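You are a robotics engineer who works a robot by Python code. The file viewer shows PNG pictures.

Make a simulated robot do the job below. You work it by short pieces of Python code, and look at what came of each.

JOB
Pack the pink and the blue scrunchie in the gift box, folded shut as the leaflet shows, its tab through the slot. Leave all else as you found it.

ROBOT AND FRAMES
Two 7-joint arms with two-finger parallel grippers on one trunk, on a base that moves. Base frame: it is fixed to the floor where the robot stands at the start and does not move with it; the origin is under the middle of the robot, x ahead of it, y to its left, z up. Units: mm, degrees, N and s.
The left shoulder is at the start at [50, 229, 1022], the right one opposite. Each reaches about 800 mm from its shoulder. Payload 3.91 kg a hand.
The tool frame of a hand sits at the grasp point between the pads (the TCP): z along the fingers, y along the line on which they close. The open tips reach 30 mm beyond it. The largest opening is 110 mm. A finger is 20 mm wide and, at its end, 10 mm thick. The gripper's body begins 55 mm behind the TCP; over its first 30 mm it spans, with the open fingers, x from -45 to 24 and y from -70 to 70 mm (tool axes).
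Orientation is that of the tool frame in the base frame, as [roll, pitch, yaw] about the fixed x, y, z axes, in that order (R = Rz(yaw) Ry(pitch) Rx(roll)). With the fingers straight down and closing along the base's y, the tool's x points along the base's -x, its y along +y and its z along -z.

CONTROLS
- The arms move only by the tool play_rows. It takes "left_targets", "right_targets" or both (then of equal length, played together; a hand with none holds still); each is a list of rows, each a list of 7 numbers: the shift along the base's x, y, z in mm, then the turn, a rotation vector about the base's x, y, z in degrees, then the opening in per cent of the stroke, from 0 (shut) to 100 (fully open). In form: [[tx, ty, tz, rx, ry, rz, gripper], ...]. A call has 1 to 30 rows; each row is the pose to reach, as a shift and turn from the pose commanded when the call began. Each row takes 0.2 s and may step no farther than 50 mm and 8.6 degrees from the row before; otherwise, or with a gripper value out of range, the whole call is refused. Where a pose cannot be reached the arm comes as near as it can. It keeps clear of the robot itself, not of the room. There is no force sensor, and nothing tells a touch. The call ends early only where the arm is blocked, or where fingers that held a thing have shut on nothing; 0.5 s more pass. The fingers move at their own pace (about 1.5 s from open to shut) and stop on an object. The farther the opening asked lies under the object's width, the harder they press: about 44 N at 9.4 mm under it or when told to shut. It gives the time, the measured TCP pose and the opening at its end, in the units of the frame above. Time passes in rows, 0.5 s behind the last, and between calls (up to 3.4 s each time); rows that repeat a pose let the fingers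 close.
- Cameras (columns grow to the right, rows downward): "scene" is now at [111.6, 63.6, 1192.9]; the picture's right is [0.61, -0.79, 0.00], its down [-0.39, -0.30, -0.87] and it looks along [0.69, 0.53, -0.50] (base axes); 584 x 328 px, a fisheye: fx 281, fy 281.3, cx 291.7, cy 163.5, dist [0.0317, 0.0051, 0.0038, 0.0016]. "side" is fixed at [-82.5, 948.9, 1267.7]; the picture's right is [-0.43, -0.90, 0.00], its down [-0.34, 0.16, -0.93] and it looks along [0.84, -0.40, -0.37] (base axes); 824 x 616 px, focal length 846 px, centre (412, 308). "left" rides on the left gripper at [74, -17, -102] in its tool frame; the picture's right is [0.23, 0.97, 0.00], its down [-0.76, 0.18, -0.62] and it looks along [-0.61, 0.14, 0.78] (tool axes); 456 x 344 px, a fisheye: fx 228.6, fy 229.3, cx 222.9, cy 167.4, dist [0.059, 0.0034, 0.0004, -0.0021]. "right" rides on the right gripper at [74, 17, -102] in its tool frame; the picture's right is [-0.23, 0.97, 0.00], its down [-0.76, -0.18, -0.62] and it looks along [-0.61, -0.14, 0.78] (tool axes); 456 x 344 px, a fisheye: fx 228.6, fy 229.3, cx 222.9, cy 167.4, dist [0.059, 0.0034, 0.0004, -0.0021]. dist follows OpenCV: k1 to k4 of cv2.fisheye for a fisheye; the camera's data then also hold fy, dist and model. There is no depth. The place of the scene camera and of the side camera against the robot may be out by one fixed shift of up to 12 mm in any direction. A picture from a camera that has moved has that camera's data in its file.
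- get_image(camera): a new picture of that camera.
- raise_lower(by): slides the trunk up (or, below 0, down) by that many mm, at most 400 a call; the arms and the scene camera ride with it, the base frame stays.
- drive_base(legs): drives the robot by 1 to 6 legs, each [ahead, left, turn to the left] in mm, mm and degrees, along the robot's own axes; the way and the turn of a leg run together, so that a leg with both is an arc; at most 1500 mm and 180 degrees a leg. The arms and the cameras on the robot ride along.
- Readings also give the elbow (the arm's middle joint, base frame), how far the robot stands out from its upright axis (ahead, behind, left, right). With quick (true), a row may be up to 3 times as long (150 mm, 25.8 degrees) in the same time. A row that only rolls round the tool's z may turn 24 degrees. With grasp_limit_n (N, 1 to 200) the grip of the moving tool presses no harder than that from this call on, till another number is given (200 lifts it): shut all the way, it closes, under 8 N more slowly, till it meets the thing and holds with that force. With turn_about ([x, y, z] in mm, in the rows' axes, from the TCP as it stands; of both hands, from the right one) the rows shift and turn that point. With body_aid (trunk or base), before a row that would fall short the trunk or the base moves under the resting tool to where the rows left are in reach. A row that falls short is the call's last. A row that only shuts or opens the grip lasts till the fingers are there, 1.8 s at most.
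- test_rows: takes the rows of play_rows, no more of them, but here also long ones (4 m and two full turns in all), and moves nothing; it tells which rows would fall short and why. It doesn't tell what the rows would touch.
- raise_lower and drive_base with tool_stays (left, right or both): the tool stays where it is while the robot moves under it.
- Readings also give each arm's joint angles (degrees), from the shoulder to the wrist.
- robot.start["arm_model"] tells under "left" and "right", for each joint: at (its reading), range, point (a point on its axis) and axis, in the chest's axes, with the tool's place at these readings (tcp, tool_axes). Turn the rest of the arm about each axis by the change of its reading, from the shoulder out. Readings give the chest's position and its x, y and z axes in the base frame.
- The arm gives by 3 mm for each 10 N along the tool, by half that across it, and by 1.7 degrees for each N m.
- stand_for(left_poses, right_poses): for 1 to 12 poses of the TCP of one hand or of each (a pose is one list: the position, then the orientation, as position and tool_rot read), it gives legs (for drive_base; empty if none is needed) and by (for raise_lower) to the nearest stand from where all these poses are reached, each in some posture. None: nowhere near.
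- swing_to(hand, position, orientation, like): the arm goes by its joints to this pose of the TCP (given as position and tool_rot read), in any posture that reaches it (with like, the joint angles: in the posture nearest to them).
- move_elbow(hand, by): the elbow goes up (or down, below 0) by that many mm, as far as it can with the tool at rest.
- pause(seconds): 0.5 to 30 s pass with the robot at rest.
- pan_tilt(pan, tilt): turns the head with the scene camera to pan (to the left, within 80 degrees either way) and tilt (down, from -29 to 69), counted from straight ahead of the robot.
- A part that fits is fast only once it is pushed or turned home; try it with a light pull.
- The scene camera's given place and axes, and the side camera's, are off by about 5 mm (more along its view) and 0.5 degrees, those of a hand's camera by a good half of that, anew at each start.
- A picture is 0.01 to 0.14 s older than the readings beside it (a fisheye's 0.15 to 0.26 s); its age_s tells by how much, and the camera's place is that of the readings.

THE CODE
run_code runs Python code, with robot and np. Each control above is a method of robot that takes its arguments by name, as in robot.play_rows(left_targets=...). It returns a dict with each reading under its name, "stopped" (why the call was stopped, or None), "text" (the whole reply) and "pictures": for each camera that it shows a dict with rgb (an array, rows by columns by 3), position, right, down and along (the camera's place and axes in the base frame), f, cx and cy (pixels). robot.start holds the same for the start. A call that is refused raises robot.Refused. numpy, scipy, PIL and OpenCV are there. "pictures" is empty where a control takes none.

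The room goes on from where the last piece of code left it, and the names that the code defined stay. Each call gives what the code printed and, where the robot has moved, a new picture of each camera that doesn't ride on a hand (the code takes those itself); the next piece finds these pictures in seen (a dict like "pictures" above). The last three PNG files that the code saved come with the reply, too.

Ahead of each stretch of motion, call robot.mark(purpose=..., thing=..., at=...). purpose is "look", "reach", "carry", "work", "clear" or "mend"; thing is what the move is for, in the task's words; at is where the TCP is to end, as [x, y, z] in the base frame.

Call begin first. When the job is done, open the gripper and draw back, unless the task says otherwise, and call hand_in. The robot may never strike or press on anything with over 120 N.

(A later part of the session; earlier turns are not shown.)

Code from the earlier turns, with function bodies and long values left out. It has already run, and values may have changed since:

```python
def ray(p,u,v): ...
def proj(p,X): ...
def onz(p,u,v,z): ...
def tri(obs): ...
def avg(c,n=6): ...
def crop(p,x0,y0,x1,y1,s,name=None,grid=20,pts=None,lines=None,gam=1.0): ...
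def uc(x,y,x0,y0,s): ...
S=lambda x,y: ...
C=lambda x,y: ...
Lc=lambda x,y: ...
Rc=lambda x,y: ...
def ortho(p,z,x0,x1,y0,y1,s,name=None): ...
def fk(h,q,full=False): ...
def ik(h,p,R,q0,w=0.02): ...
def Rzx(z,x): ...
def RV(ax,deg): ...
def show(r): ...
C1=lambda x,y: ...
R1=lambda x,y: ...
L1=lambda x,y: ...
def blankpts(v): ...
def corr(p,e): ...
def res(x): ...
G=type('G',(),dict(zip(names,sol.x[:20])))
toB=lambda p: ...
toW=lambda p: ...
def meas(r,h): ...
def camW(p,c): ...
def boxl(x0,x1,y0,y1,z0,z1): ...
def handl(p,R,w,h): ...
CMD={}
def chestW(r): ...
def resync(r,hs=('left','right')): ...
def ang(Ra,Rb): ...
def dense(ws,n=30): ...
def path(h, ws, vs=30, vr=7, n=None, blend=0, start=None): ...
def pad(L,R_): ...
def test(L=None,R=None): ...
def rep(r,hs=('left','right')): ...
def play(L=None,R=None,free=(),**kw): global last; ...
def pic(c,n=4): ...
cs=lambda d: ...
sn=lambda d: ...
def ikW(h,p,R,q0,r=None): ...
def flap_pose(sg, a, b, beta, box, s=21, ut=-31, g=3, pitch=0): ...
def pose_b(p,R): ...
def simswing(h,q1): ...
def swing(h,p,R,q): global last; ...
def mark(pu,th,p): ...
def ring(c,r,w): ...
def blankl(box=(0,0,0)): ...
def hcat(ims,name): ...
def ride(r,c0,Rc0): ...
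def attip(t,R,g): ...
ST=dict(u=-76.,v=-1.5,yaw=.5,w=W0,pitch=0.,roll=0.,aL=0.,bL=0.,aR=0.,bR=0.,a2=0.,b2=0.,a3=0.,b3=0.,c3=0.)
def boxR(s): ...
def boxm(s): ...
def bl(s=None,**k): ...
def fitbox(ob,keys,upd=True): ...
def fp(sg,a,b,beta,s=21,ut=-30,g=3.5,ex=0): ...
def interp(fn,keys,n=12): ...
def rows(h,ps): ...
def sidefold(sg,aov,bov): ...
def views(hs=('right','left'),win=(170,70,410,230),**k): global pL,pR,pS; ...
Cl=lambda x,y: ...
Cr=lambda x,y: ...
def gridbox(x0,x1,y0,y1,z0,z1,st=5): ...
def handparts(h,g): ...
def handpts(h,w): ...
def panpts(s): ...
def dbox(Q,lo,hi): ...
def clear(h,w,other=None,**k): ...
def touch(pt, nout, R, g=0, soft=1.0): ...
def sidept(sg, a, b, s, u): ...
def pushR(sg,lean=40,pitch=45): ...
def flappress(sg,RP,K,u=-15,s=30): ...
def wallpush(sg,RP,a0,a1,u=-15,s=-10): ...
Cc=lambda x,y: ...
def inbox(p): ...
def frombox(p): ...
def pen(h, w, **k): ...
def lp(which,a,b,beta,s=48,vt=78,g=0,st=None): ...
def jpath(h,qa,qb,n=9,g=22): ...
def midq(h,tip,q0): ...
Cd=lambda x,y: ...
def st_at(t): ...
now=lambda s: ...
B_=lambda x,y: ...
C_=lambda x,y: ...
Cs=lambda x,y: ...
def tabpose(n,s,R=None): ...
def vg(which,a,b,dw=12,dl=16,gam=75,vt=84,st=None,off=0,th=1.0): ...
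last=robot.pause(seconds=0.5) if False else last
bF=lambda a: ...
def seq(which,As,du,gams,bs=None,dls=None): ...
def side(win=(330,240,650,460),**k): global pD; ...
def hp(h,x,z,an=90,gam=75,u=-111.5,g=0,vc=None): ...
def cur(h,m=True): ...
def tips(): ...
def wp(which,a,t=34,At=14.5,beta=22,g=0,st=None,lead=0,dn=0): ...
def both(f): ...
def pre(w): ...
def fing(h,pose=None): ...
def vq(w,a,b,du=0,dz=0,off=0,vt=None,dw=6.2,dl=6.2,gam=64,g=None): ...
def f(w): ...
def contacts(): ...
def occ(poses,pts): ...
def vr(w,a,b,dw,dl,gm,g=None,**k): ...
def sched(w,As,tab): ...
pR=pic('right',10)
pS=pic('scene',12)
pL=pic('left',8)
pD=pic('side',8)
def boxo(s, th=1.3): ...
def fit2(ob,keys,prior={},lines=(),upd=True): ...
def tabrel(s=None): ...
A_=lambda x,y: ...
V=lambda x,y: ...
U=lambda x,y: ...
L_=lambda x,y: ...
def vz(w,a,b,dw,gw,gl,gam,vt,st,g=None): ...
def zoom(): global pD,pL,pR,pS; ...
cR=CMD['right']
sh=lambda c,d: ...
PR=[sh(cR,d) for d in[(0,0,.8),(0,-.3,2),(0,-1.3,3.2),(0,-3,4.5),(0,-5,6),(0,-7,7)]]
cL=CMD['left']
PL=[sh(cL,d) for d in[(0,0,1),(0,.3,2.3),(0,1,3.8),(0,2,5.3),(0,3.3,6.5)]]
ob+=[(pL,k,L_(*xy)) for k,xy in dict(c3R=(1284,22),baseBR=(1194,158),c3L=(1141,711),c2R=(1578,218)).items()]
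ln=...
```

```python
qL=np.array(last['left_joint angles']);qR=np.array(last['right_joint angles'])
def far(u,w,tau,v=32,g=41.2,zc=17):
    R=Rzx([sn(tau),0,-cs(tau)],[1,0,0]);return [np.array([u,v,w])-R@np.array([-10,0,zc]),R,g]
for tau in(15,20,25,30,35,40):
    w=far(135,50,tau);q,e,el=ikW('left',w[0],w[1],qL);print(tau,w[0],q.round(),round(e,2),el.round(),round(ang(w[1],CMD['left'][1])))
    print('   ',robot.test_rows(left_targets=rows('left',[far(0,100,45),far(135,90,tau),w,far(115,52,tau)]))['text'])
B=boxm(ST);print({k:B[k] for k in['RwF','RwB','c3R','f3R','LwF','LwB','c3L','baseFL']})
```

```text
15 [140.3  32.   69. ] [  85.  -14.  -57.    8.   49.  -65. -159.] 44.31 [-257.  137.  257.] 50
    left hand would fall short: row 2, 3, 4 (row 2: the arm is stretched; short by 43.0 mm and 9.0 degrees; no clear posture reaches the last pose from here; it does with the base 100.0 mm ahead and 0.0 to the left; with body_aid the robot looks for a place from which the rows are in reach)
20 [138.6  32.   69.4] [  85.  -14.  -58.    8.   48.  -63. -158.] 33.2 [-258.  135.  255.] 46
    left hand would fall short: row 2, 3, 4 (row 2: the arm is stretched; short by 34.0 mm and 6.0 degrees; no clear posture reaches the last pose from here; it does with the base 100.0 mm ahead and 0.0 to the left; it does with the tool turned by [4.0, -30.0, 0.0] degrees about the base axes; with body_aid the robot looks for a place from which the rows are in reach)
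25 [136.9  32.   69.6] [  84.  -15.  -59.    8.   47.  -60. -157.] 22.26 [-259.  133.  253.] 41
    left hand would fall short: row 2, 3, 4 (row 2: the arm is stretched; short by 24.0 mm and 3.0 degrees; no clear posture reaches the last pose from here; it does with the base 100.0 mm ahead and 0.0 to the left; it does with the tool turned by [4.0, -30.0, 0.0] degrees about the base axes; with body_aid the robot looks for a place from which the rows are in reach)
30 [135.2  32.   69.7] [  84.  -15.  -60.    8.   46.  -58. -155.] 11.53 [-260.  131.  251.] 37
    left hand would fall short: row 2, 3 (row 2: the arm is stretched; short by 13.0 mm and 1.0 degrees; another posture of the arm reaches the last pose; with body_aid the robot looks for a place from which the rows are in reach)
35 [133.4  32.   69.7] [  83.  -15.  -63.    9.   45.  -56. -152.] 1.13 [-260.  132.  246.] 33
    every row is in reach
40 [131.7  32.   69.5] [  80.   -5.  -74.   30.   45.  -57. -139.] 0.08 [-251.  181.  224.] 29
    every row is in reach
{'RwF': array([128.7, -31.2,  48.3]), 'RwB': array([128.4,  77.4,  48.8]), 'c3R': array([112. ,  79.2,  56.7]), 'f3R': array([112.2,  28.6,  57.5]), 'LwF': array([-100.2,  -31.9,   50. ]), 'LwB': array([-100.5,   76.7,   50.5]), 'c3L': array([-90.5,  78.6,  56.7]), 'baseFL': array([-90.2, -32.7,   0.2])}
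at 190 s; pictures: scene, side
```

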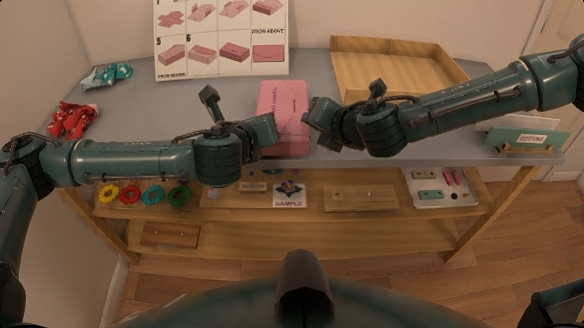

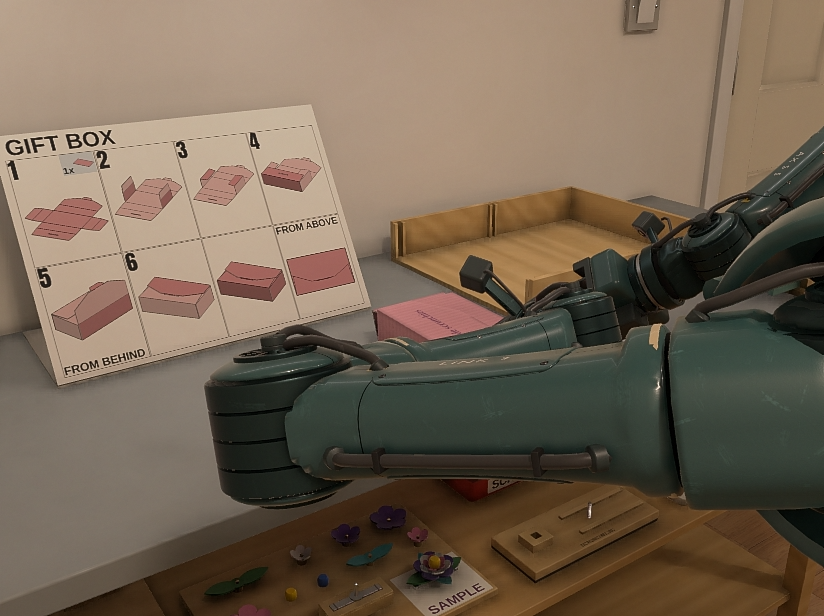

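```python
S4=dict(ST);k4={x:S4[x] for x in S4 if x!='w'}
uR=S4['u']+G.b;uL=S4['u']-G.b
topR=lambda a:(uR+G.hs*cs(a)+1.2,S4['w']+G.hs*sn(a)+.6)
def farA(a,tau,zc,du=0): u,w=topR(a);return far(u+du,w,tau,16,0,zc)
cL=CMD['left'];cR=CMD['right']
f0=farA(71,41,12,5)
PL=path('left',[[cL[0]+[3,3,22],cL[1],30],far(60,82,46,30,0,30),far(132,72,44,16,0,30),f0],vs=27,vr=7,blend=6,n=13)
def near(a,du=0): return touch(np.array([uL-42*cs(a)-1.4+du,16,S4['w']+42*sn(a)]),np.array([-1,0,-.25])/1.03,cR[1],0,.3)
n0=near(78.6,-6)
PR=path('right',[[cR[0]+[-15,-3,3],cR[1],24],[np.array([n0[0][0]-10,-46,66]),cR[1],10],[n0[0]+[-8,-6,2],cR[1],0],n0],vs=15,blend=5,n=13)
PL+=[farA(71,40.5,13,1.5),farA(74,39.5,15),farA(79,38,17.5),farA(84,37,19.5),farA(88.5,36.3,21),farA(90.5,36,21.5)]
PR+=[near(78.6,-2),near(80),near(84),near(88),near(92),near(93.5)]
for i,(l,r) in enumerate(zip(PL,PR)):
    kq=dict(k4)
    if i>=13: aR=[71,74,79,84,88.5,90.5][i-13];aL=[78.6,80,84,88,92,93.5][i-13];kq.update(aR=aR,bR=174-aR,aL=aL,bL=174-aL)
    print(l[0],clear('left',l,other=r,**kq),'|',r[0],clear('right',r,other=l,**kq).split('; tray')[0])
r=robot.test_rows(left_targets=rows('left',PL),right_targets=rows('right',PR));print(r['text'])
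```

```text
[-80.5  73.9  85.9] fing-w3 6; body-wL 55; wrist-wL 104; cam-w3 143; table 55; tray 207; leaflet 292; hands 30 | [-80.4 -45.7  79.7] fing-w2 8; body-fL 63; wrist-fL 113; cam-w2 150; table 45
[-68.4  71.7  99. ] fing-w3 15; body-wL 58; wrist-wL 102; cam-w3 150; table 70; tray 203; leaflet 280; hands 26 | [-90.  -47.4  81.2] fing-w2 9; body-fL 71; wrist-fL 122; cam-w2 153; table 46
[-47.3  64.  101. ] fing-l3 16; body-wL 51; wrist-wL 93; cam-w3 148; table 72; tray 189; leaflet 259; hands 28 | [-100.2  -47.5   79.1] fing-l2 7; body-fL 77; wrist-fL 128; cam-w2 154; table 45
[-26.2  56.2 103.1] fing-l3 18; body-l3 46; wrist-l3 87; cam-l3 151; table 75; tray 176; leaflet 239; hands 33 | [-110.1  -47.2   76.1] fing-l2 6; body-fL 83; wrist-fL 135; cam-w2 153; table 42
[ -5.1  48.5 105.1] fing-l3 20; body-l3 50; wrist-l3 86; cam-w3 157; table 77; tray 165; leaflet 218; hands 50 | [-120.1  -46.8   73.2] fing-wL 7; body-fL 88; wrist-fL 142; cam-w2 153; table 41
[ 16.   40.8 107.2] fing-l3 22; body-l3 57; wrist-l3 91; cam-l3 163; table 79; tray 156; leaflet 197; hands 59 | [-130.1  -46.5   70.2] fing-fL 11; body-fL 94; wrist-fL 149; cam-w2 154; table 41
[ 37.1  33.  109.2] fing-l3 24; body-l3 64; wrist-l3 98; cam-l3 169; table 81; tray 146; leaflet 177; hands 77 | [-140.1  -46.1   67.3] fing-fL 15; body-fL 100; wrist-fL 153; cam-w2 155; table 44
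[ 58.9  27.4 108.3] fing-l3b 23; body-l3b 64; wrist-l3b 99; cam-l3 169; table 80; tray 130; leaflet 156; hands 93 | [-144.2  -38.9   63. ] fing-fL 15; body-fL 97; wrist-fL 149; cam-w2 149; table 44
[ 80.8  23.2 105.4] fing-l3b 20; body-l3b 62; wrist-l3b 97; cam-l3 167; table 77; tray 116; leaflet 134; hands 107 | [-143.7  -29.4   59. ] fing-fL 15; body-fL 91; wrist-fL 142; cam-w2 140; table 41
[102.8  19.  102.5] fing-l3b 17; body-l3b 60; wrist-l3b 95; cam-l3 164; table 74; tray 106; leaflet 112; hands 123 | [-143.2  -19.8   54.9] fing-wL 14; body-fL 85; wrist-fL 136; cam-fL 132; table 38
[121.6  16.   93.5] fing-wR 17; body-l3b 53; wrist-l3b 88; cam-l3 156; table 65; tray 97; leaflet 94; hands 135 | [-142.8  -10.2   50.8] fing-fL 14; body-fL 80; wrist-fL 130; cam-fL 123; table 35
[130.4  16.   73.9] fing-wR 8; body-l3b 35; wrist-l3b 71; cam-l3 137; table 45; tray 89; leaflet 85; hands 133 | [-138.2   -2.3   47.8] fing-wL 10; body-fL 72; wrist-fL 122; cam-fL 114; table 30
[134.6  16.   64.7] fing-wR 5; body-l3b 27; wrist-l3b 63; cam-l3 128; table 35; tray 86; leaflet 81; hands 130 | [-134.5    0.5   46.9] fing-wL 7; body-fL 68; wrist-fL 117; cam-fL 111; table 27
[130.6  16.   65.5] fing-fR 3; body-l3b 28; wrist-l3b 65; cam-l3 129; table 36; tray 86; leaflet 85; hands 127 | [-130.5    0.5   46.9] fing-wL 3; body-wL 64; wrist-wL 114; cam-wL 109; table 25
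[125.6  16.   67.8] fing-fR 1; body-l3b 32; wrist-l3b 69; cam-l3 132; table 38; tray 87; leaflet 91; hands 126 | [-127.5    0.5   47.1] fing-wL 2; body-fL 63; wrist-fL 113; cam-w2 108; table 23
[120.2  16.   70.9] fing-wR 1; body-l3b 37; wrist-l3b 75; cam-l3 135; table 41; tray 89; leaflet 96; hands 127 | [-124.6    0.5   47.5] fing-wL 2; body-wL 63; wrist-wL 113; cam-w2 107; table 22
[115.   16.   73.2] fing-wR 2; body-l3b 41; wrist-l3b 78; cam-l3 138; table 43; tray 90; leaflet 102; hands 125 | [-121.7    0.5   47.7] fing-wL 2; body-w2 63; wrist-w2 112; cam-w2 106; table 21
[110.4  16.   74.7] fing-wR 1; body-l3b 43; wrist-l3b 81; cam-l3 139; table 45; tray 91; leaflet 107; hands 123 | [-118.8    0.5   47.7] fing-wL 1; body-l2 60; wrist-l2 110; cam-l2 105; table 20
[108.4  16.   75.1] fing-l3b 1; body-l3b 44; wrist-l3b 82; cam-l3 139; table 45; tray 92; leaflet 109; hands 122 | [-117.7    0.5   47.6] fing-wL 1; body-l2 59; wrist-l2 109; cam-l2 104; table 20
every row is in reach
at 190 s; pictures: scene, side
```

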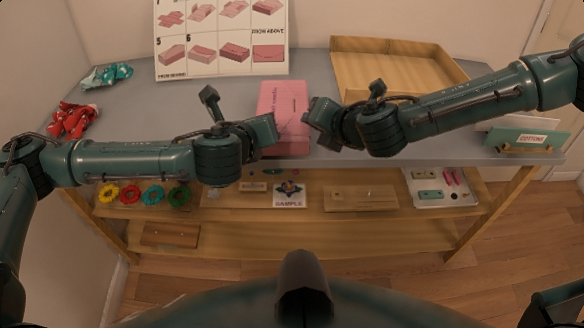

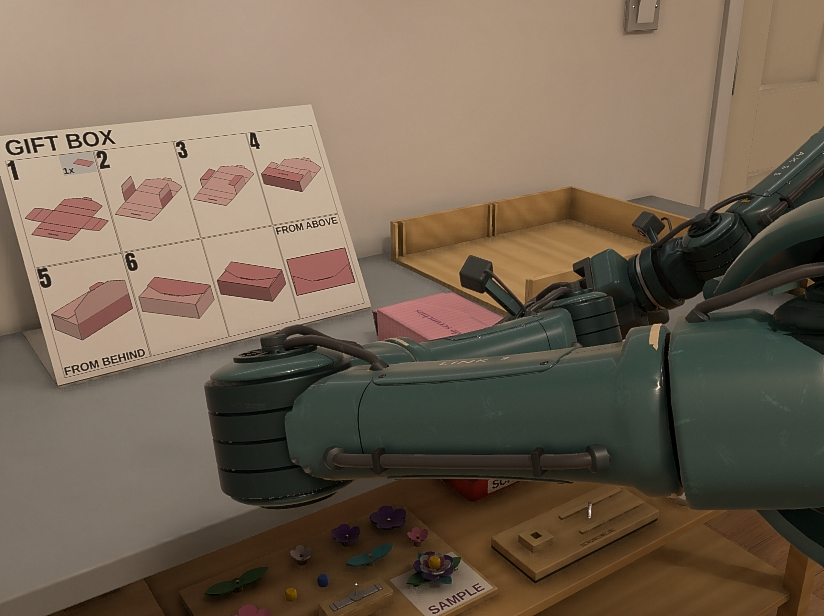

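```python
def farA(a,tau,zc,du=0): u,w=topR(a);return far(u+du,w,tau,11.5,0,zc)
def near(a,du=0): return touch(np.array([uL-42*cs(a)-1.4+du,14,S4['w']+42*sn(a)]),np.array([-1,0,-.25])/1.03,cR[1],0,.3)
f0=farA(71,41,12,5);n0=near(78.6,-6)
PL=path('left',[[cL[0]+[3,4,25],cL[1],34],far(60,84,46,28,0,30),far(134,74,44,11.5,0,30),f0],vs=27,vr=7,blend=6,n=13)
PR=path('right',[[cR[0]+[-15,-6,6],cR[1],24],[np.array([n0[0][0]-10,-49,70]),cR[1],14],[n0[0]+[-8,-6,2],cR[1],0],n0],vs=15,blend=5,n=13)
PL+=[farA(71,40.5,13,1.5),farA(74,39.5,15),farA(79,38,17.5),farA(84,37,19.5),farA(88.5,36.3,21),farA(90.5,36,21.5)]
PR+=[near(78.6,-2),near(80),near(84),near(88),near(92),near(93.5)]
r=robot.test_rows(left_targets=rows('left',PL),right_targets=rows('right',PR));assert 'every row is in reach' in r['text'],r['text']
mark('work','gift box end walls',PL[-1][0])
play(L=PL,R=PR)
ST.update(aR=90,bR=84,aL=93,bL=81)
views(win=(170,40,410,200));side(win=(300,220,620,440))
```

```text
left at [108.7  12.   75.2] err [0.3 0.5 0.1] rot err [-0.1 -0.1 -0. ] w 0.1 q [  84.   -4.  -86.   36.   58.  -61. -133.]
  right at [-117.7   -2.6   46.3] err [-0.  -1.1 -1.4] rot err [-0.1 -0.1 -0. ] w 0.1 q [ 100.   21. -126.  117.   14.  -54.  -27.]
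  t 194.4 chest [111.1, 389.8, 1096.3] stopped None
at 194 s; pictures: scene, side, a.png, b.png, c.png
```

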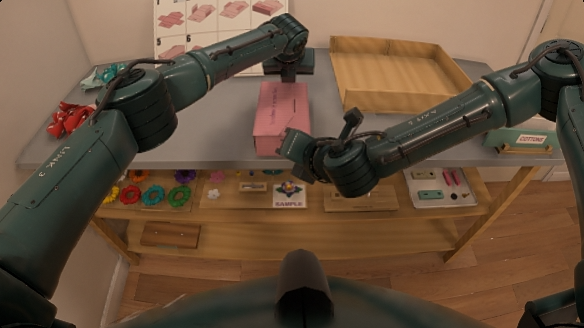

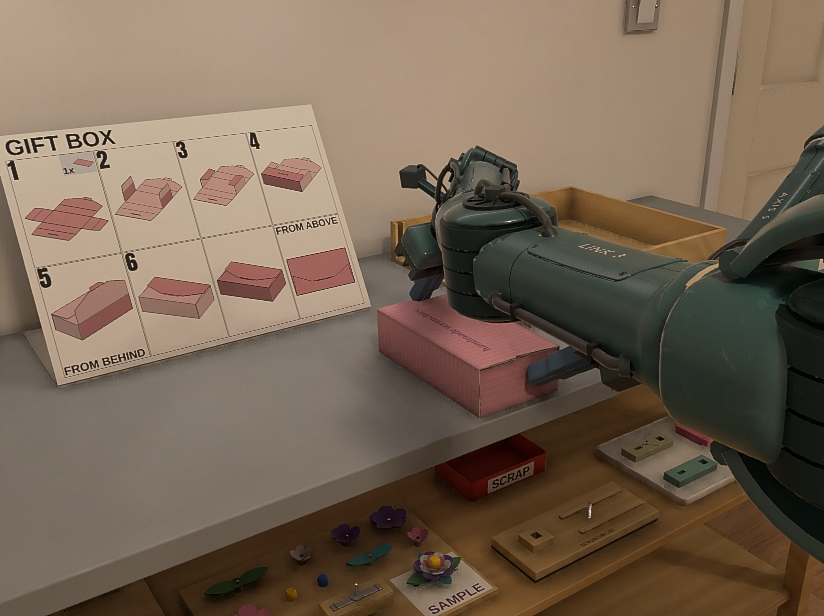

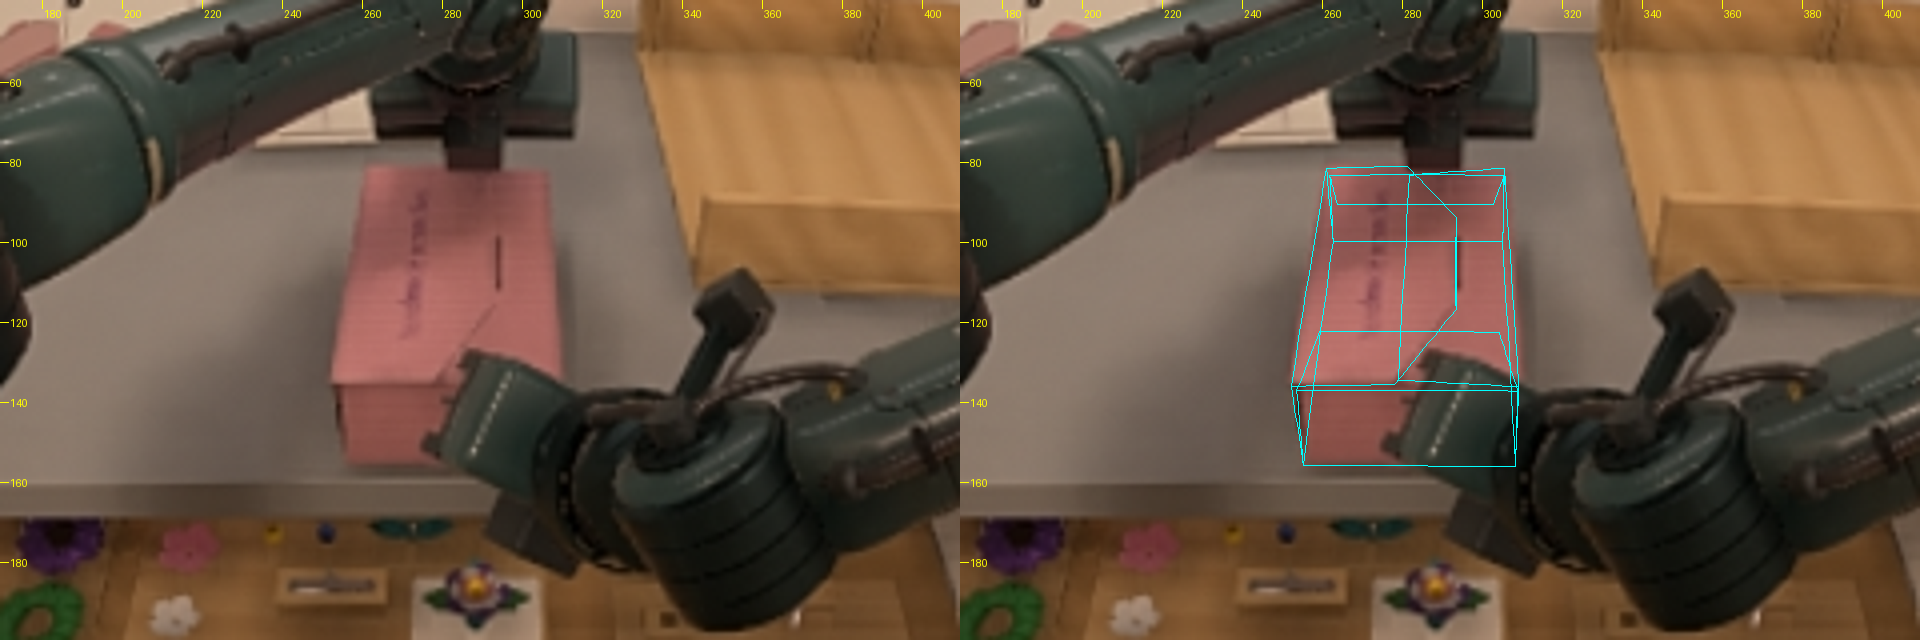

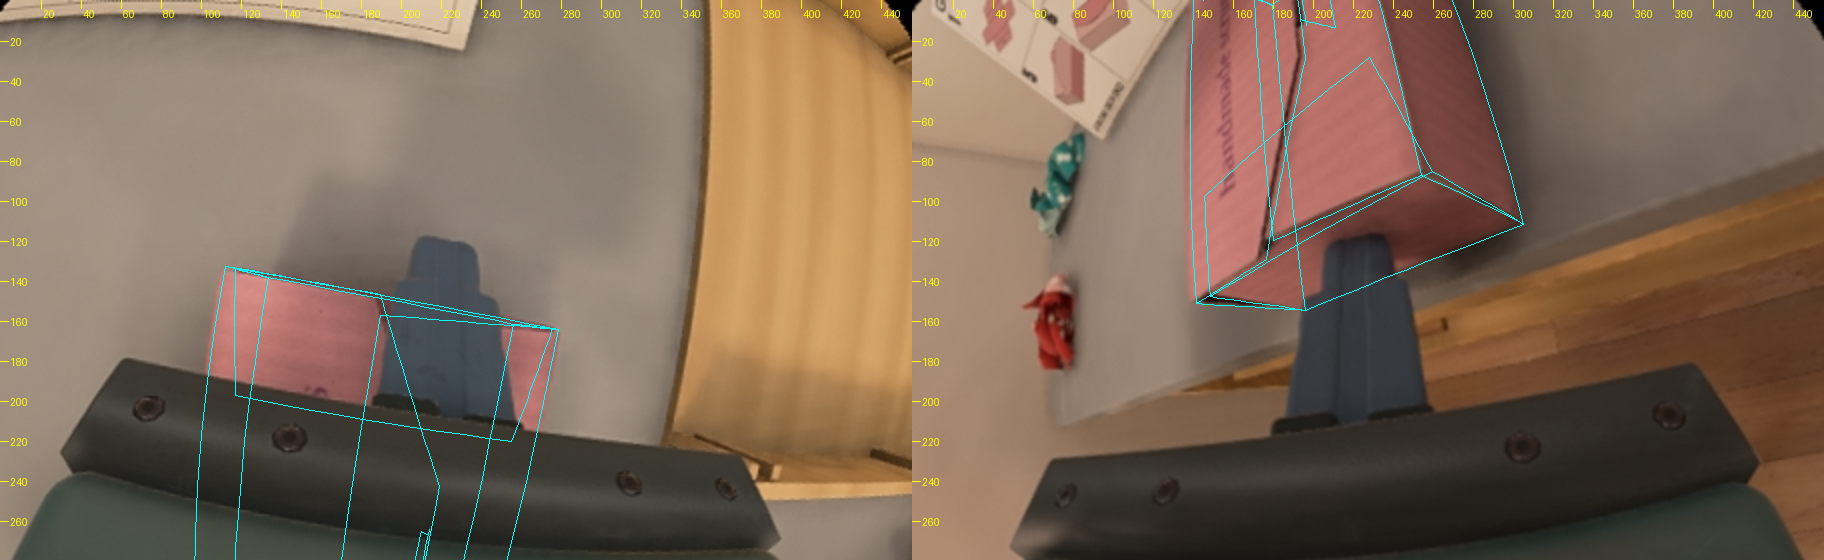

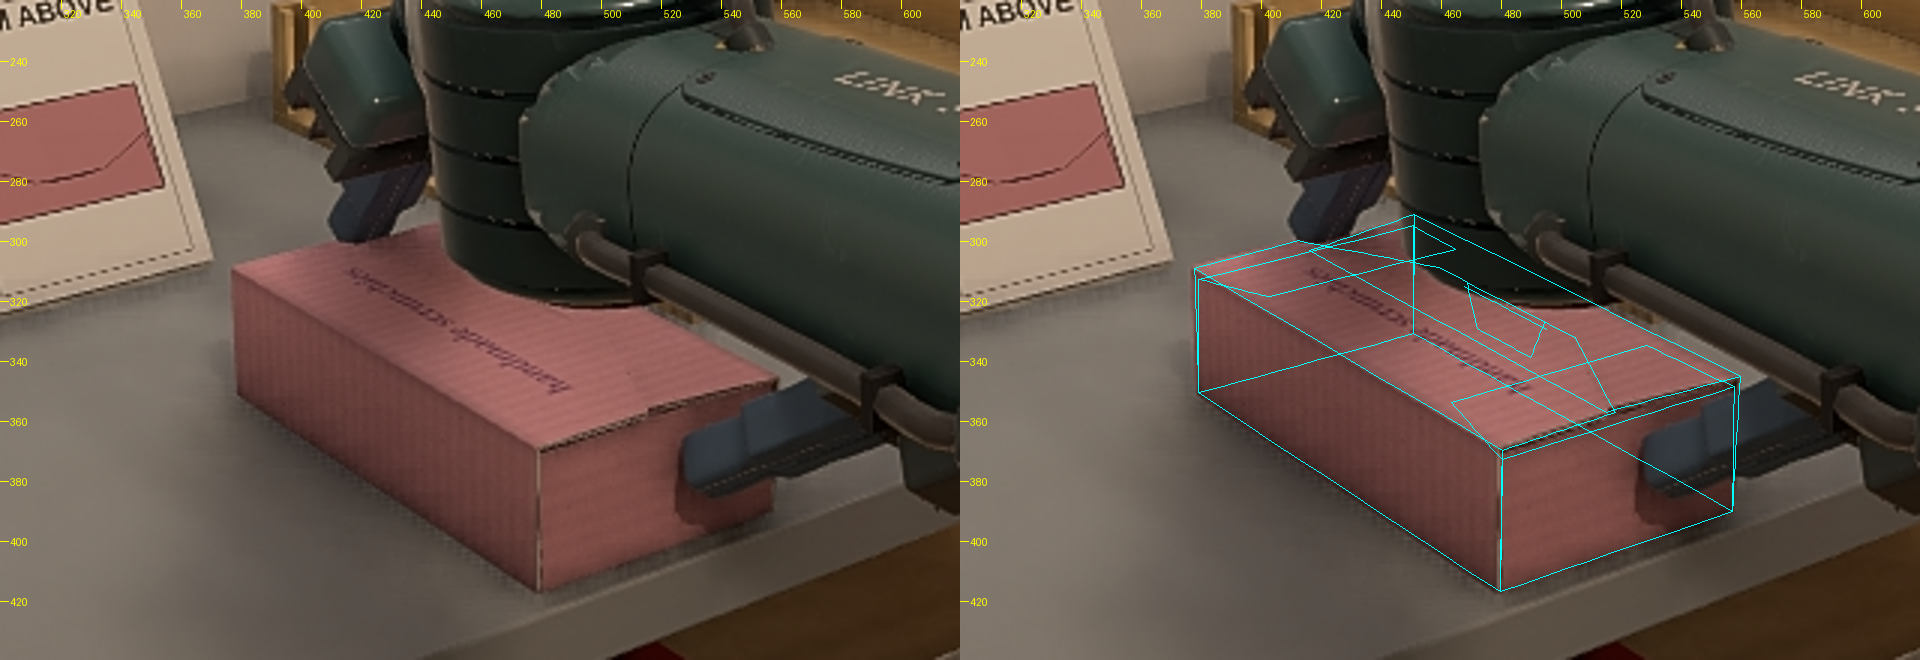

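```python
cL=CMD['left'];cR=CMD['right']
PL=[sh(cL,d) for d in[(1.5,0,0),(4,0,0),(7.5,0,.5),(11,0,3),(13,0,10),(11,1,21),(7,2,28)]]
PR=[sh(cR,d) for d in[(-1.2,0,0),(-3,0,0),(-6,0,0),(-11,-1,1),(-19,-6,4),(-26,-13,8),(-30,-18,10)]]
r=robot.test_rows(left_targets=rows('left',PL),right_targets=rows('right',PR));assert 'every row is in reach' in r['text'],r['text']
mark('clear','gift box',PL[-1][0])
play(L=PL,R=PR)
ST.update(aR=86,bR=88,aL=90,bL=84)
views(win=(170,40,410,200));side(win=(300,220,620,440))
```

```text
left at [115.9  15.5 104.8] err [0.5 2.  1.7] rot err [-0.1 -0.1 -0. ] w 0.1 q [  87.   -5.  -84.   32.   60.  -62. -137.]
  right at [-148.8  -19.5   56.5] err [-1.1  0.1 -1.2] rot err [-0.1 -0.1  0.1] w 0.1 q [ 102.   25. -126.  125.   13.  -59.  -27.]
  t 196.3 chest [111.2, 389.9, 1096.3] stopped None
at 196 s; pictures: scene, side, a.png, b.png, c.png
```

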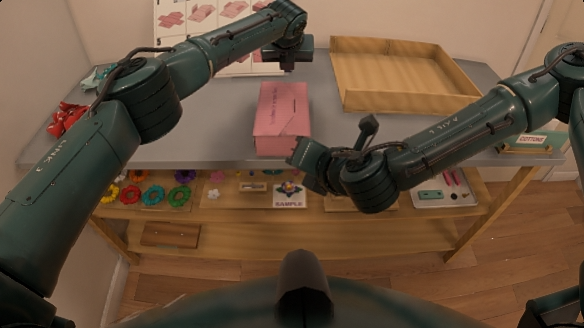

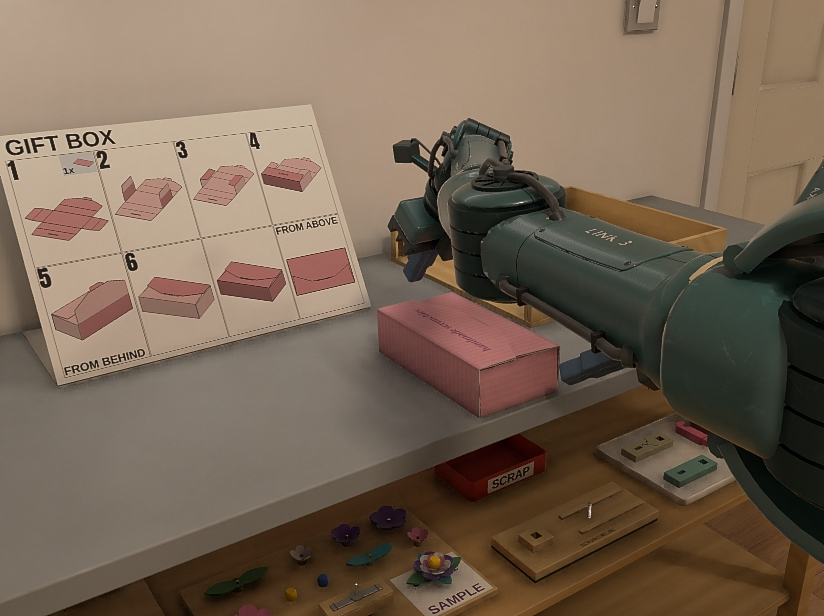

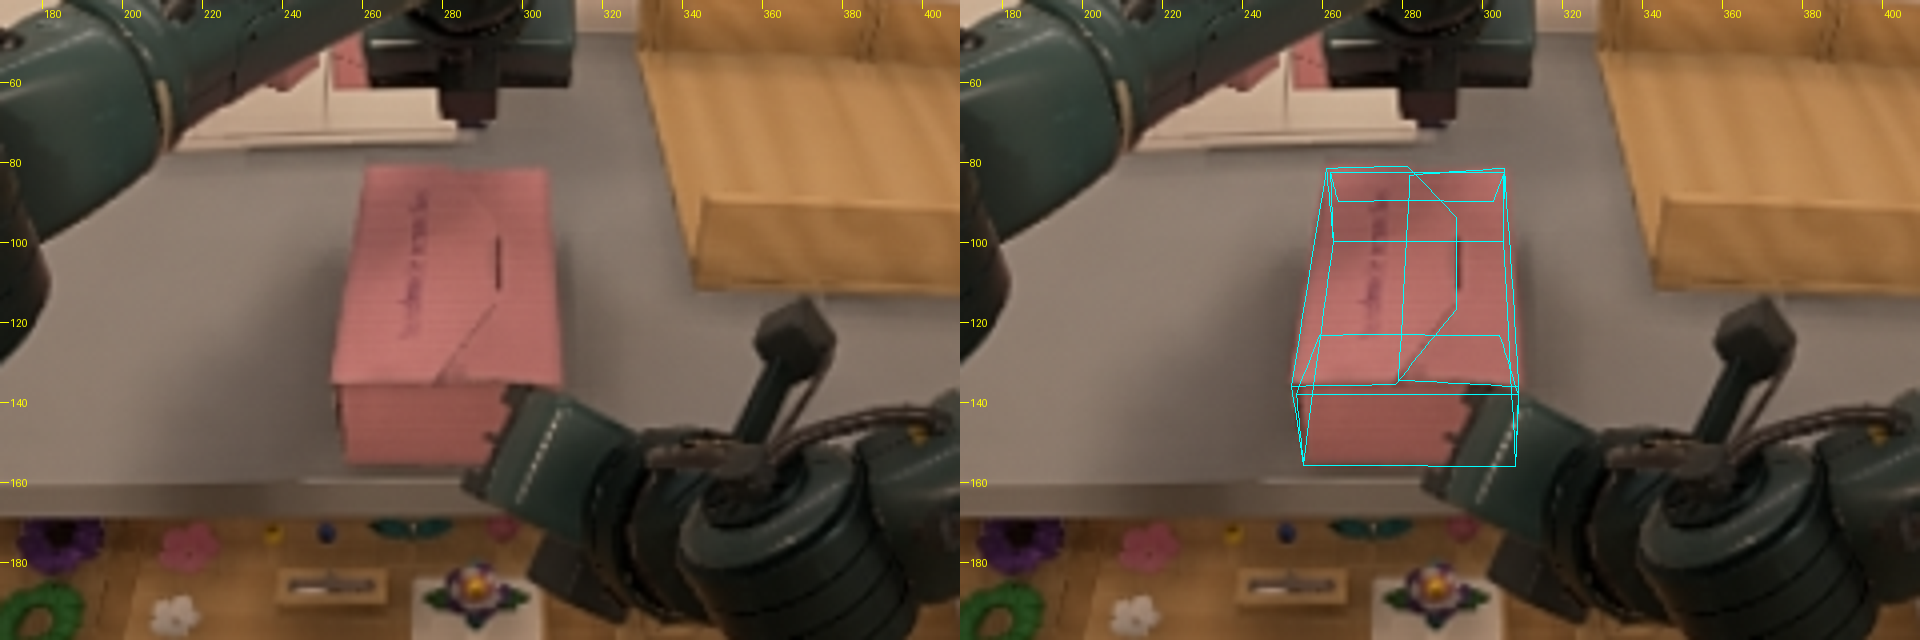

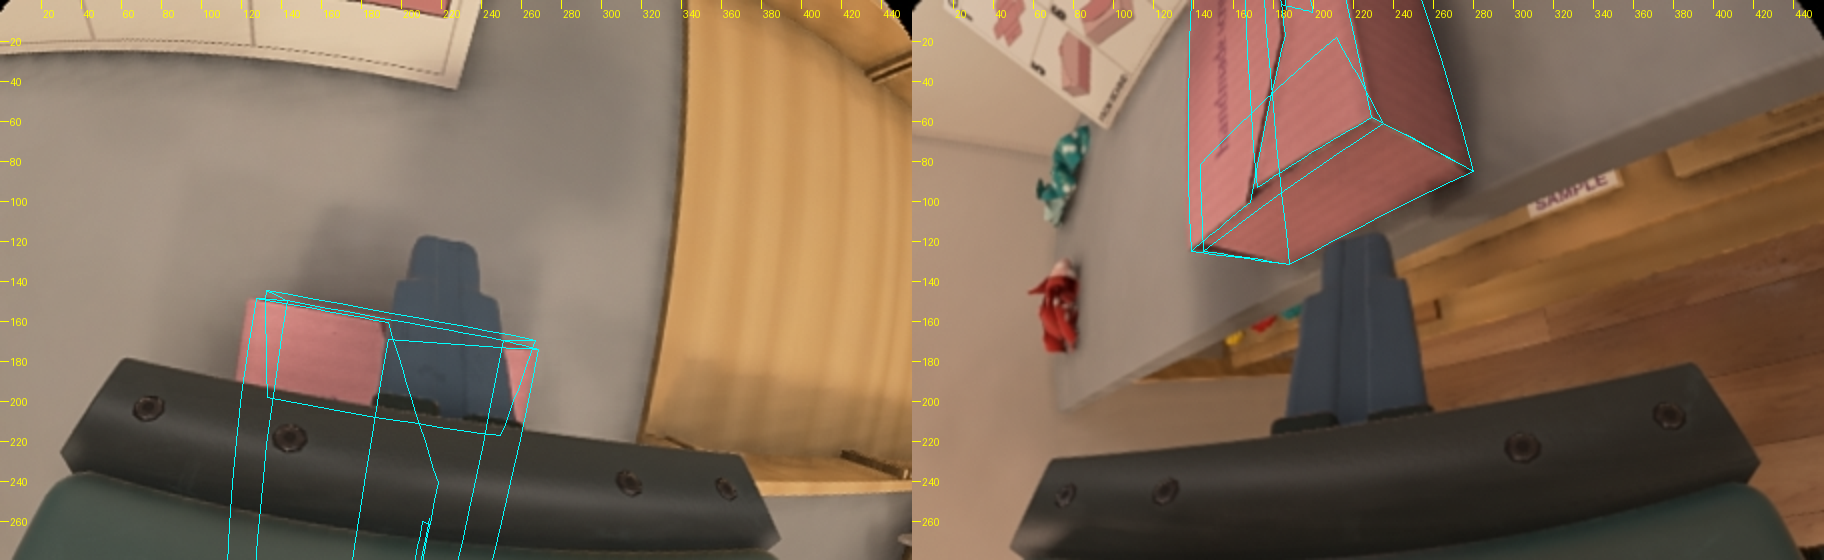

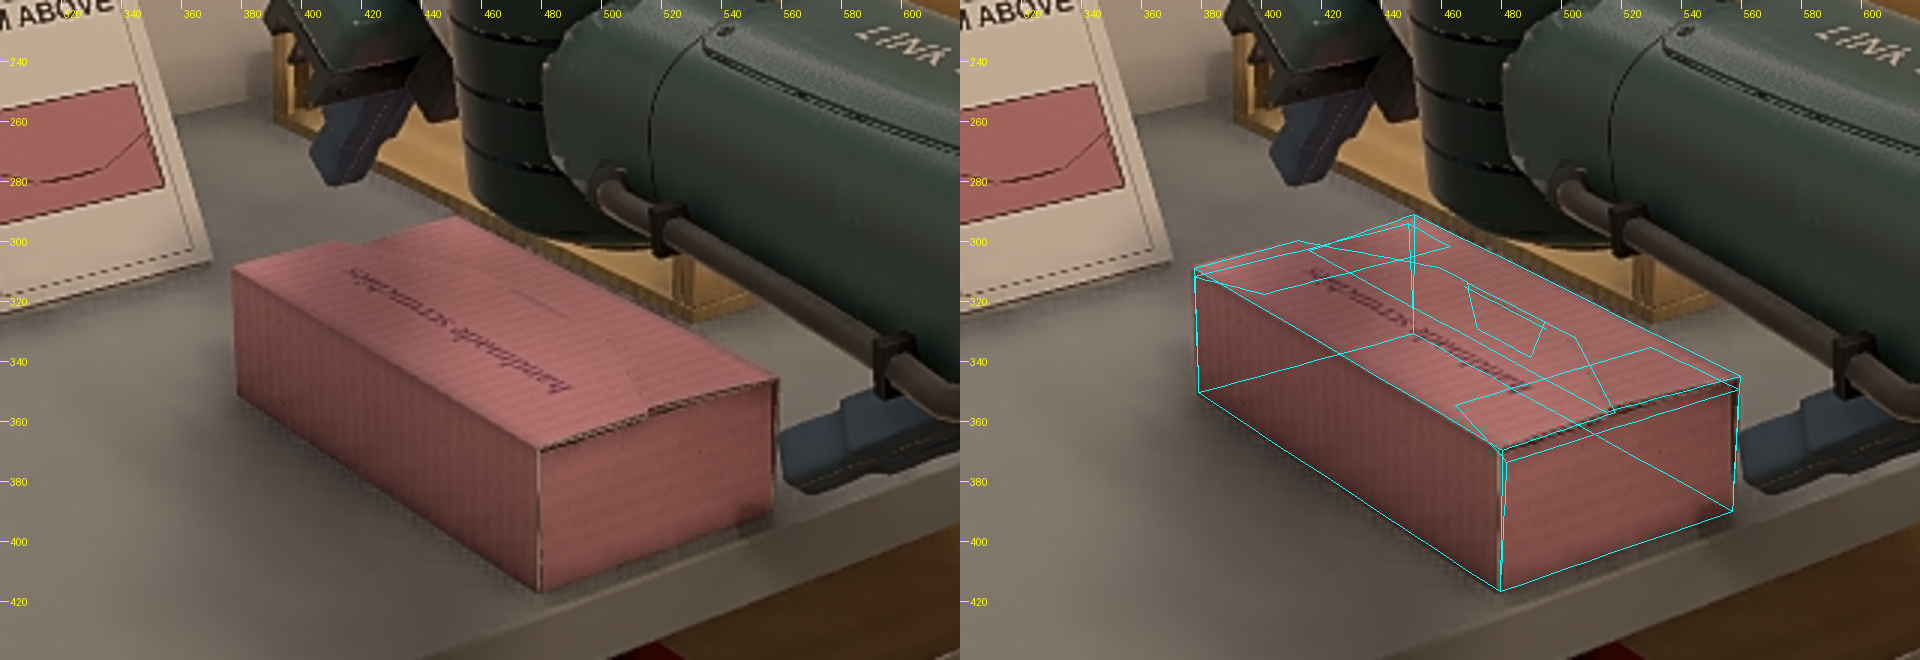

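```python
cL=CMD['left'];cR=CMD['right']
PL=path('left',[[cL[0]+[-60,35,35],cL[1],35],[np.array([-130,190,210.]),cL[1],110]],vs=40,blend=6,n=11)
PR=path('right',[[cR[0]+[-15,-40,20],cR[1],25],[np.array([-180,-165,150.]),cR[1],110]],vs=30,blend=6,n=11)
r=robot.test_rows(left_targets=rows('left',PL),right_targets=rows('right',PR));assert 'every row is in reach' in r['text'],r['text']
print([clear('right',b,other=a).split(';')[0] for a,b in zip(PL,PR)][:5],[clear('left',a,other=b).split(';')[0] for a,b in zip(PL,PR)][:5])
mark('clear','gift box',PL[-1][0])
play(L=PL,R=PR)
p0=pic('side',8);s0=pic('scene',8);r0=pic('right',8)
last=robot.pause(seconds=6)
p1=pic('side',8);s1=pic('scene',8);r1=pic('right',8)
hcat([crop(p0,350,270,590,440,4),crop(p1,350,270,590,440,4)],'a.png')
hcat([crop(s0,235,70,330,170,6),crop(s1,235,70,330,170,6)],'b.png')
hcat([crop(r0,0,0,456,280,2),crop(r1,0,0,456,280,2)],'c.png')
```

```text
['fing-wL 31', 'fing-w2 37', 'fing-l2 46', 'fing-l2 57', 'fing-l2 69'] ['fing-l3 22', 'fing-l3b 36', 'fing-l3b 50', 'fing-l3 61', 'fing-l3 70']
  left at [-130.2  191.1  210.6] err [-0.2  1.1  0.6] rot err [ 0.2 -0.3 -0. ] w 110.0 q [  98.   53.  -80.  123.   69.  -88. -112.]
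  right at [-180.5 -165.5  148.3] err [-0.5 -0.5 -1.7] rot err [-0.  -0.   0.5] w 109.6 q [ 119.   68. -126.  143.   33.  -45.  -62.]
  t 198.9 chest [112.1, 389.8, 1092.8] stopped None
at 205 s; pictures: scene, side, a.png, b.png, c.png
```

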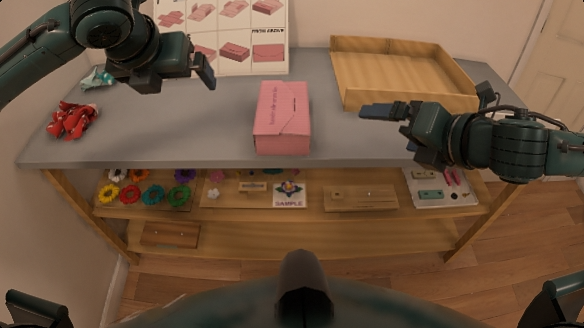

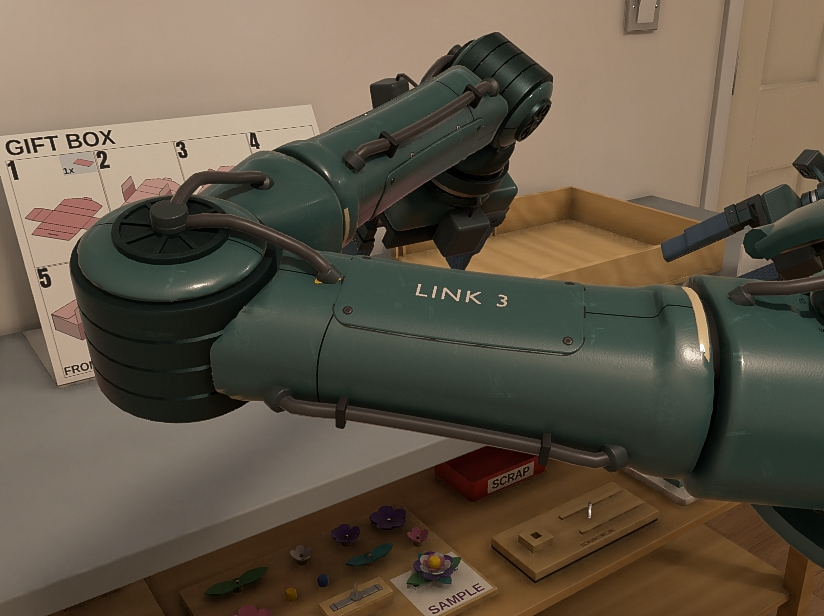

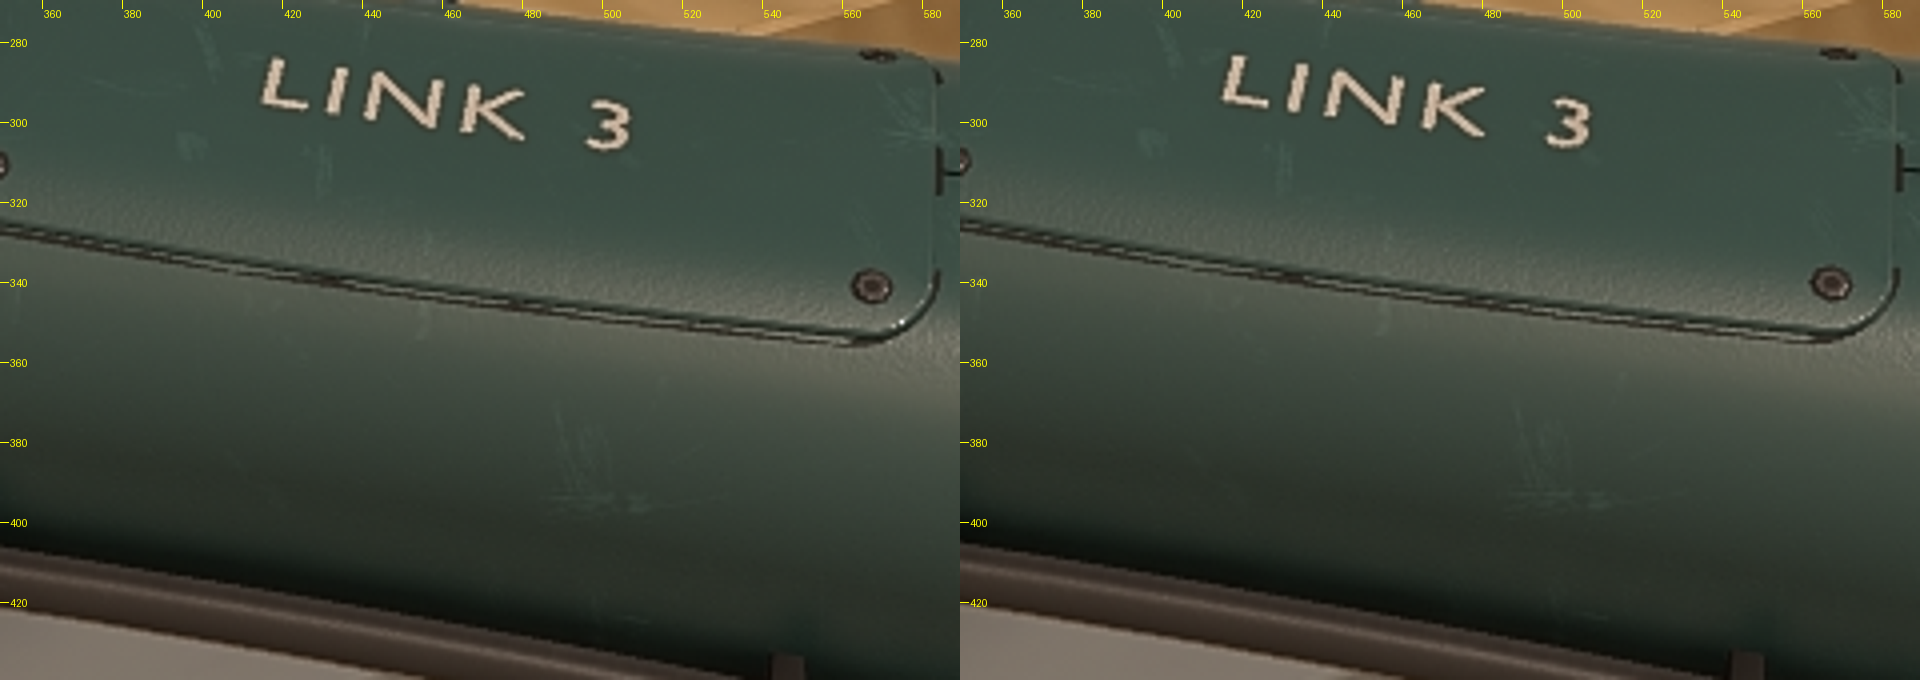

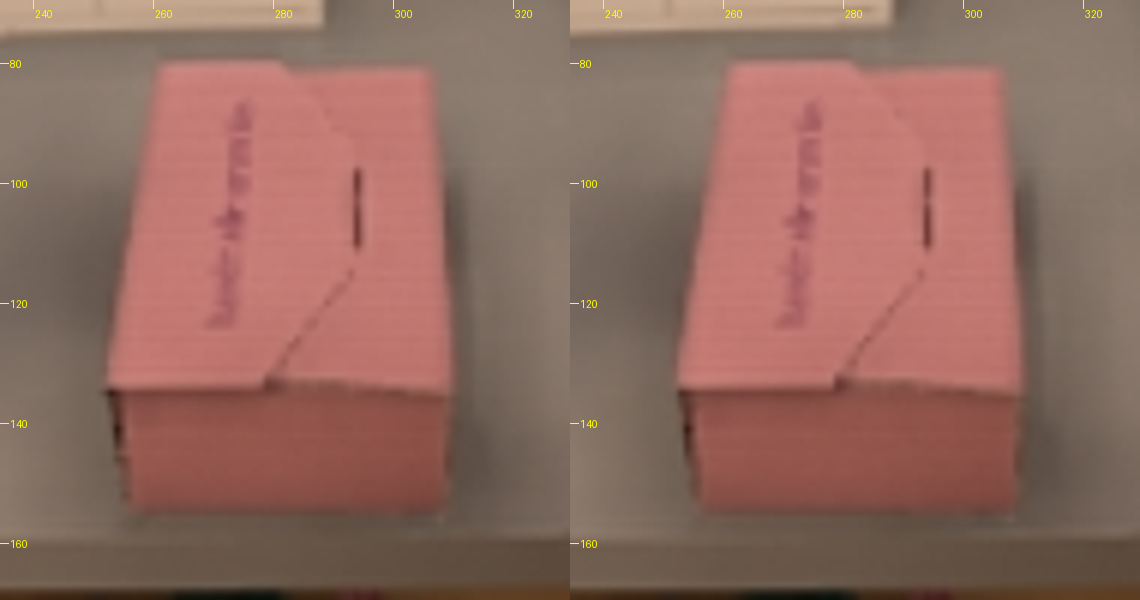

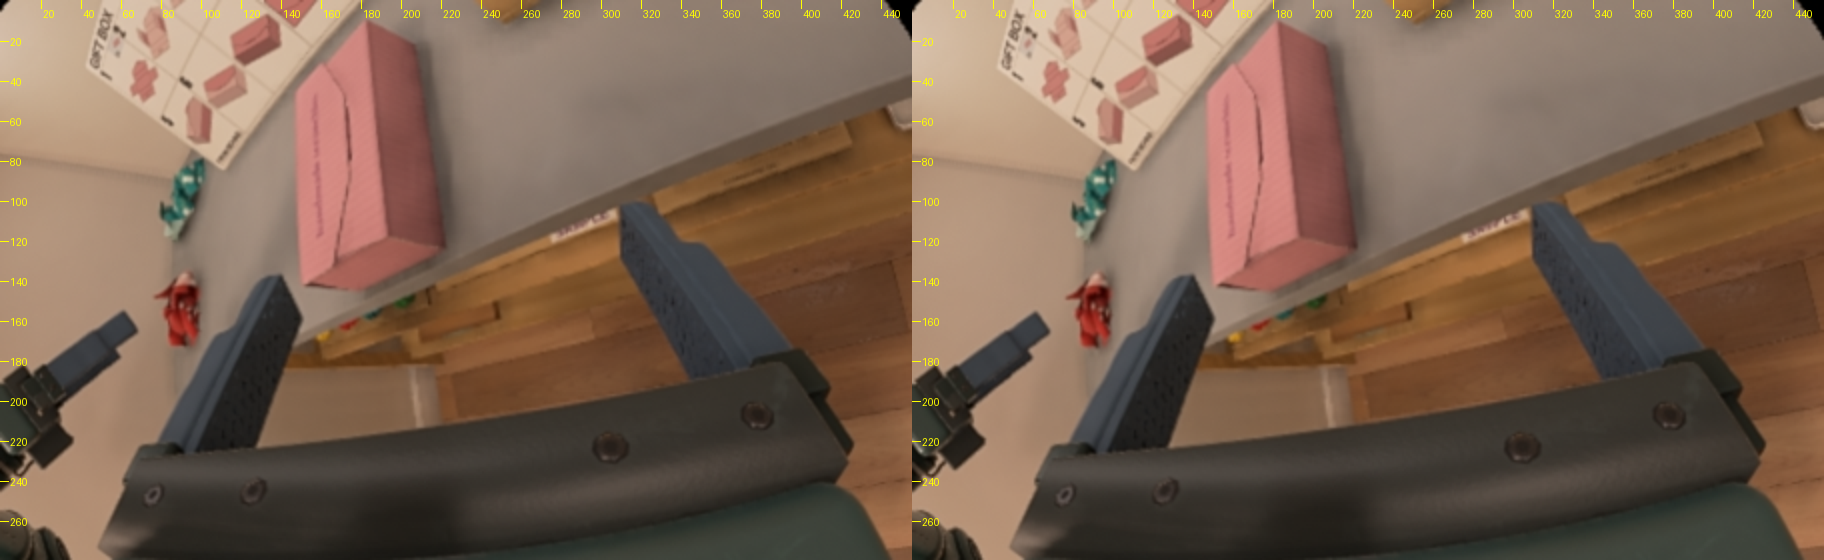

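Request:
hand_in()

```text
Handed in.
```

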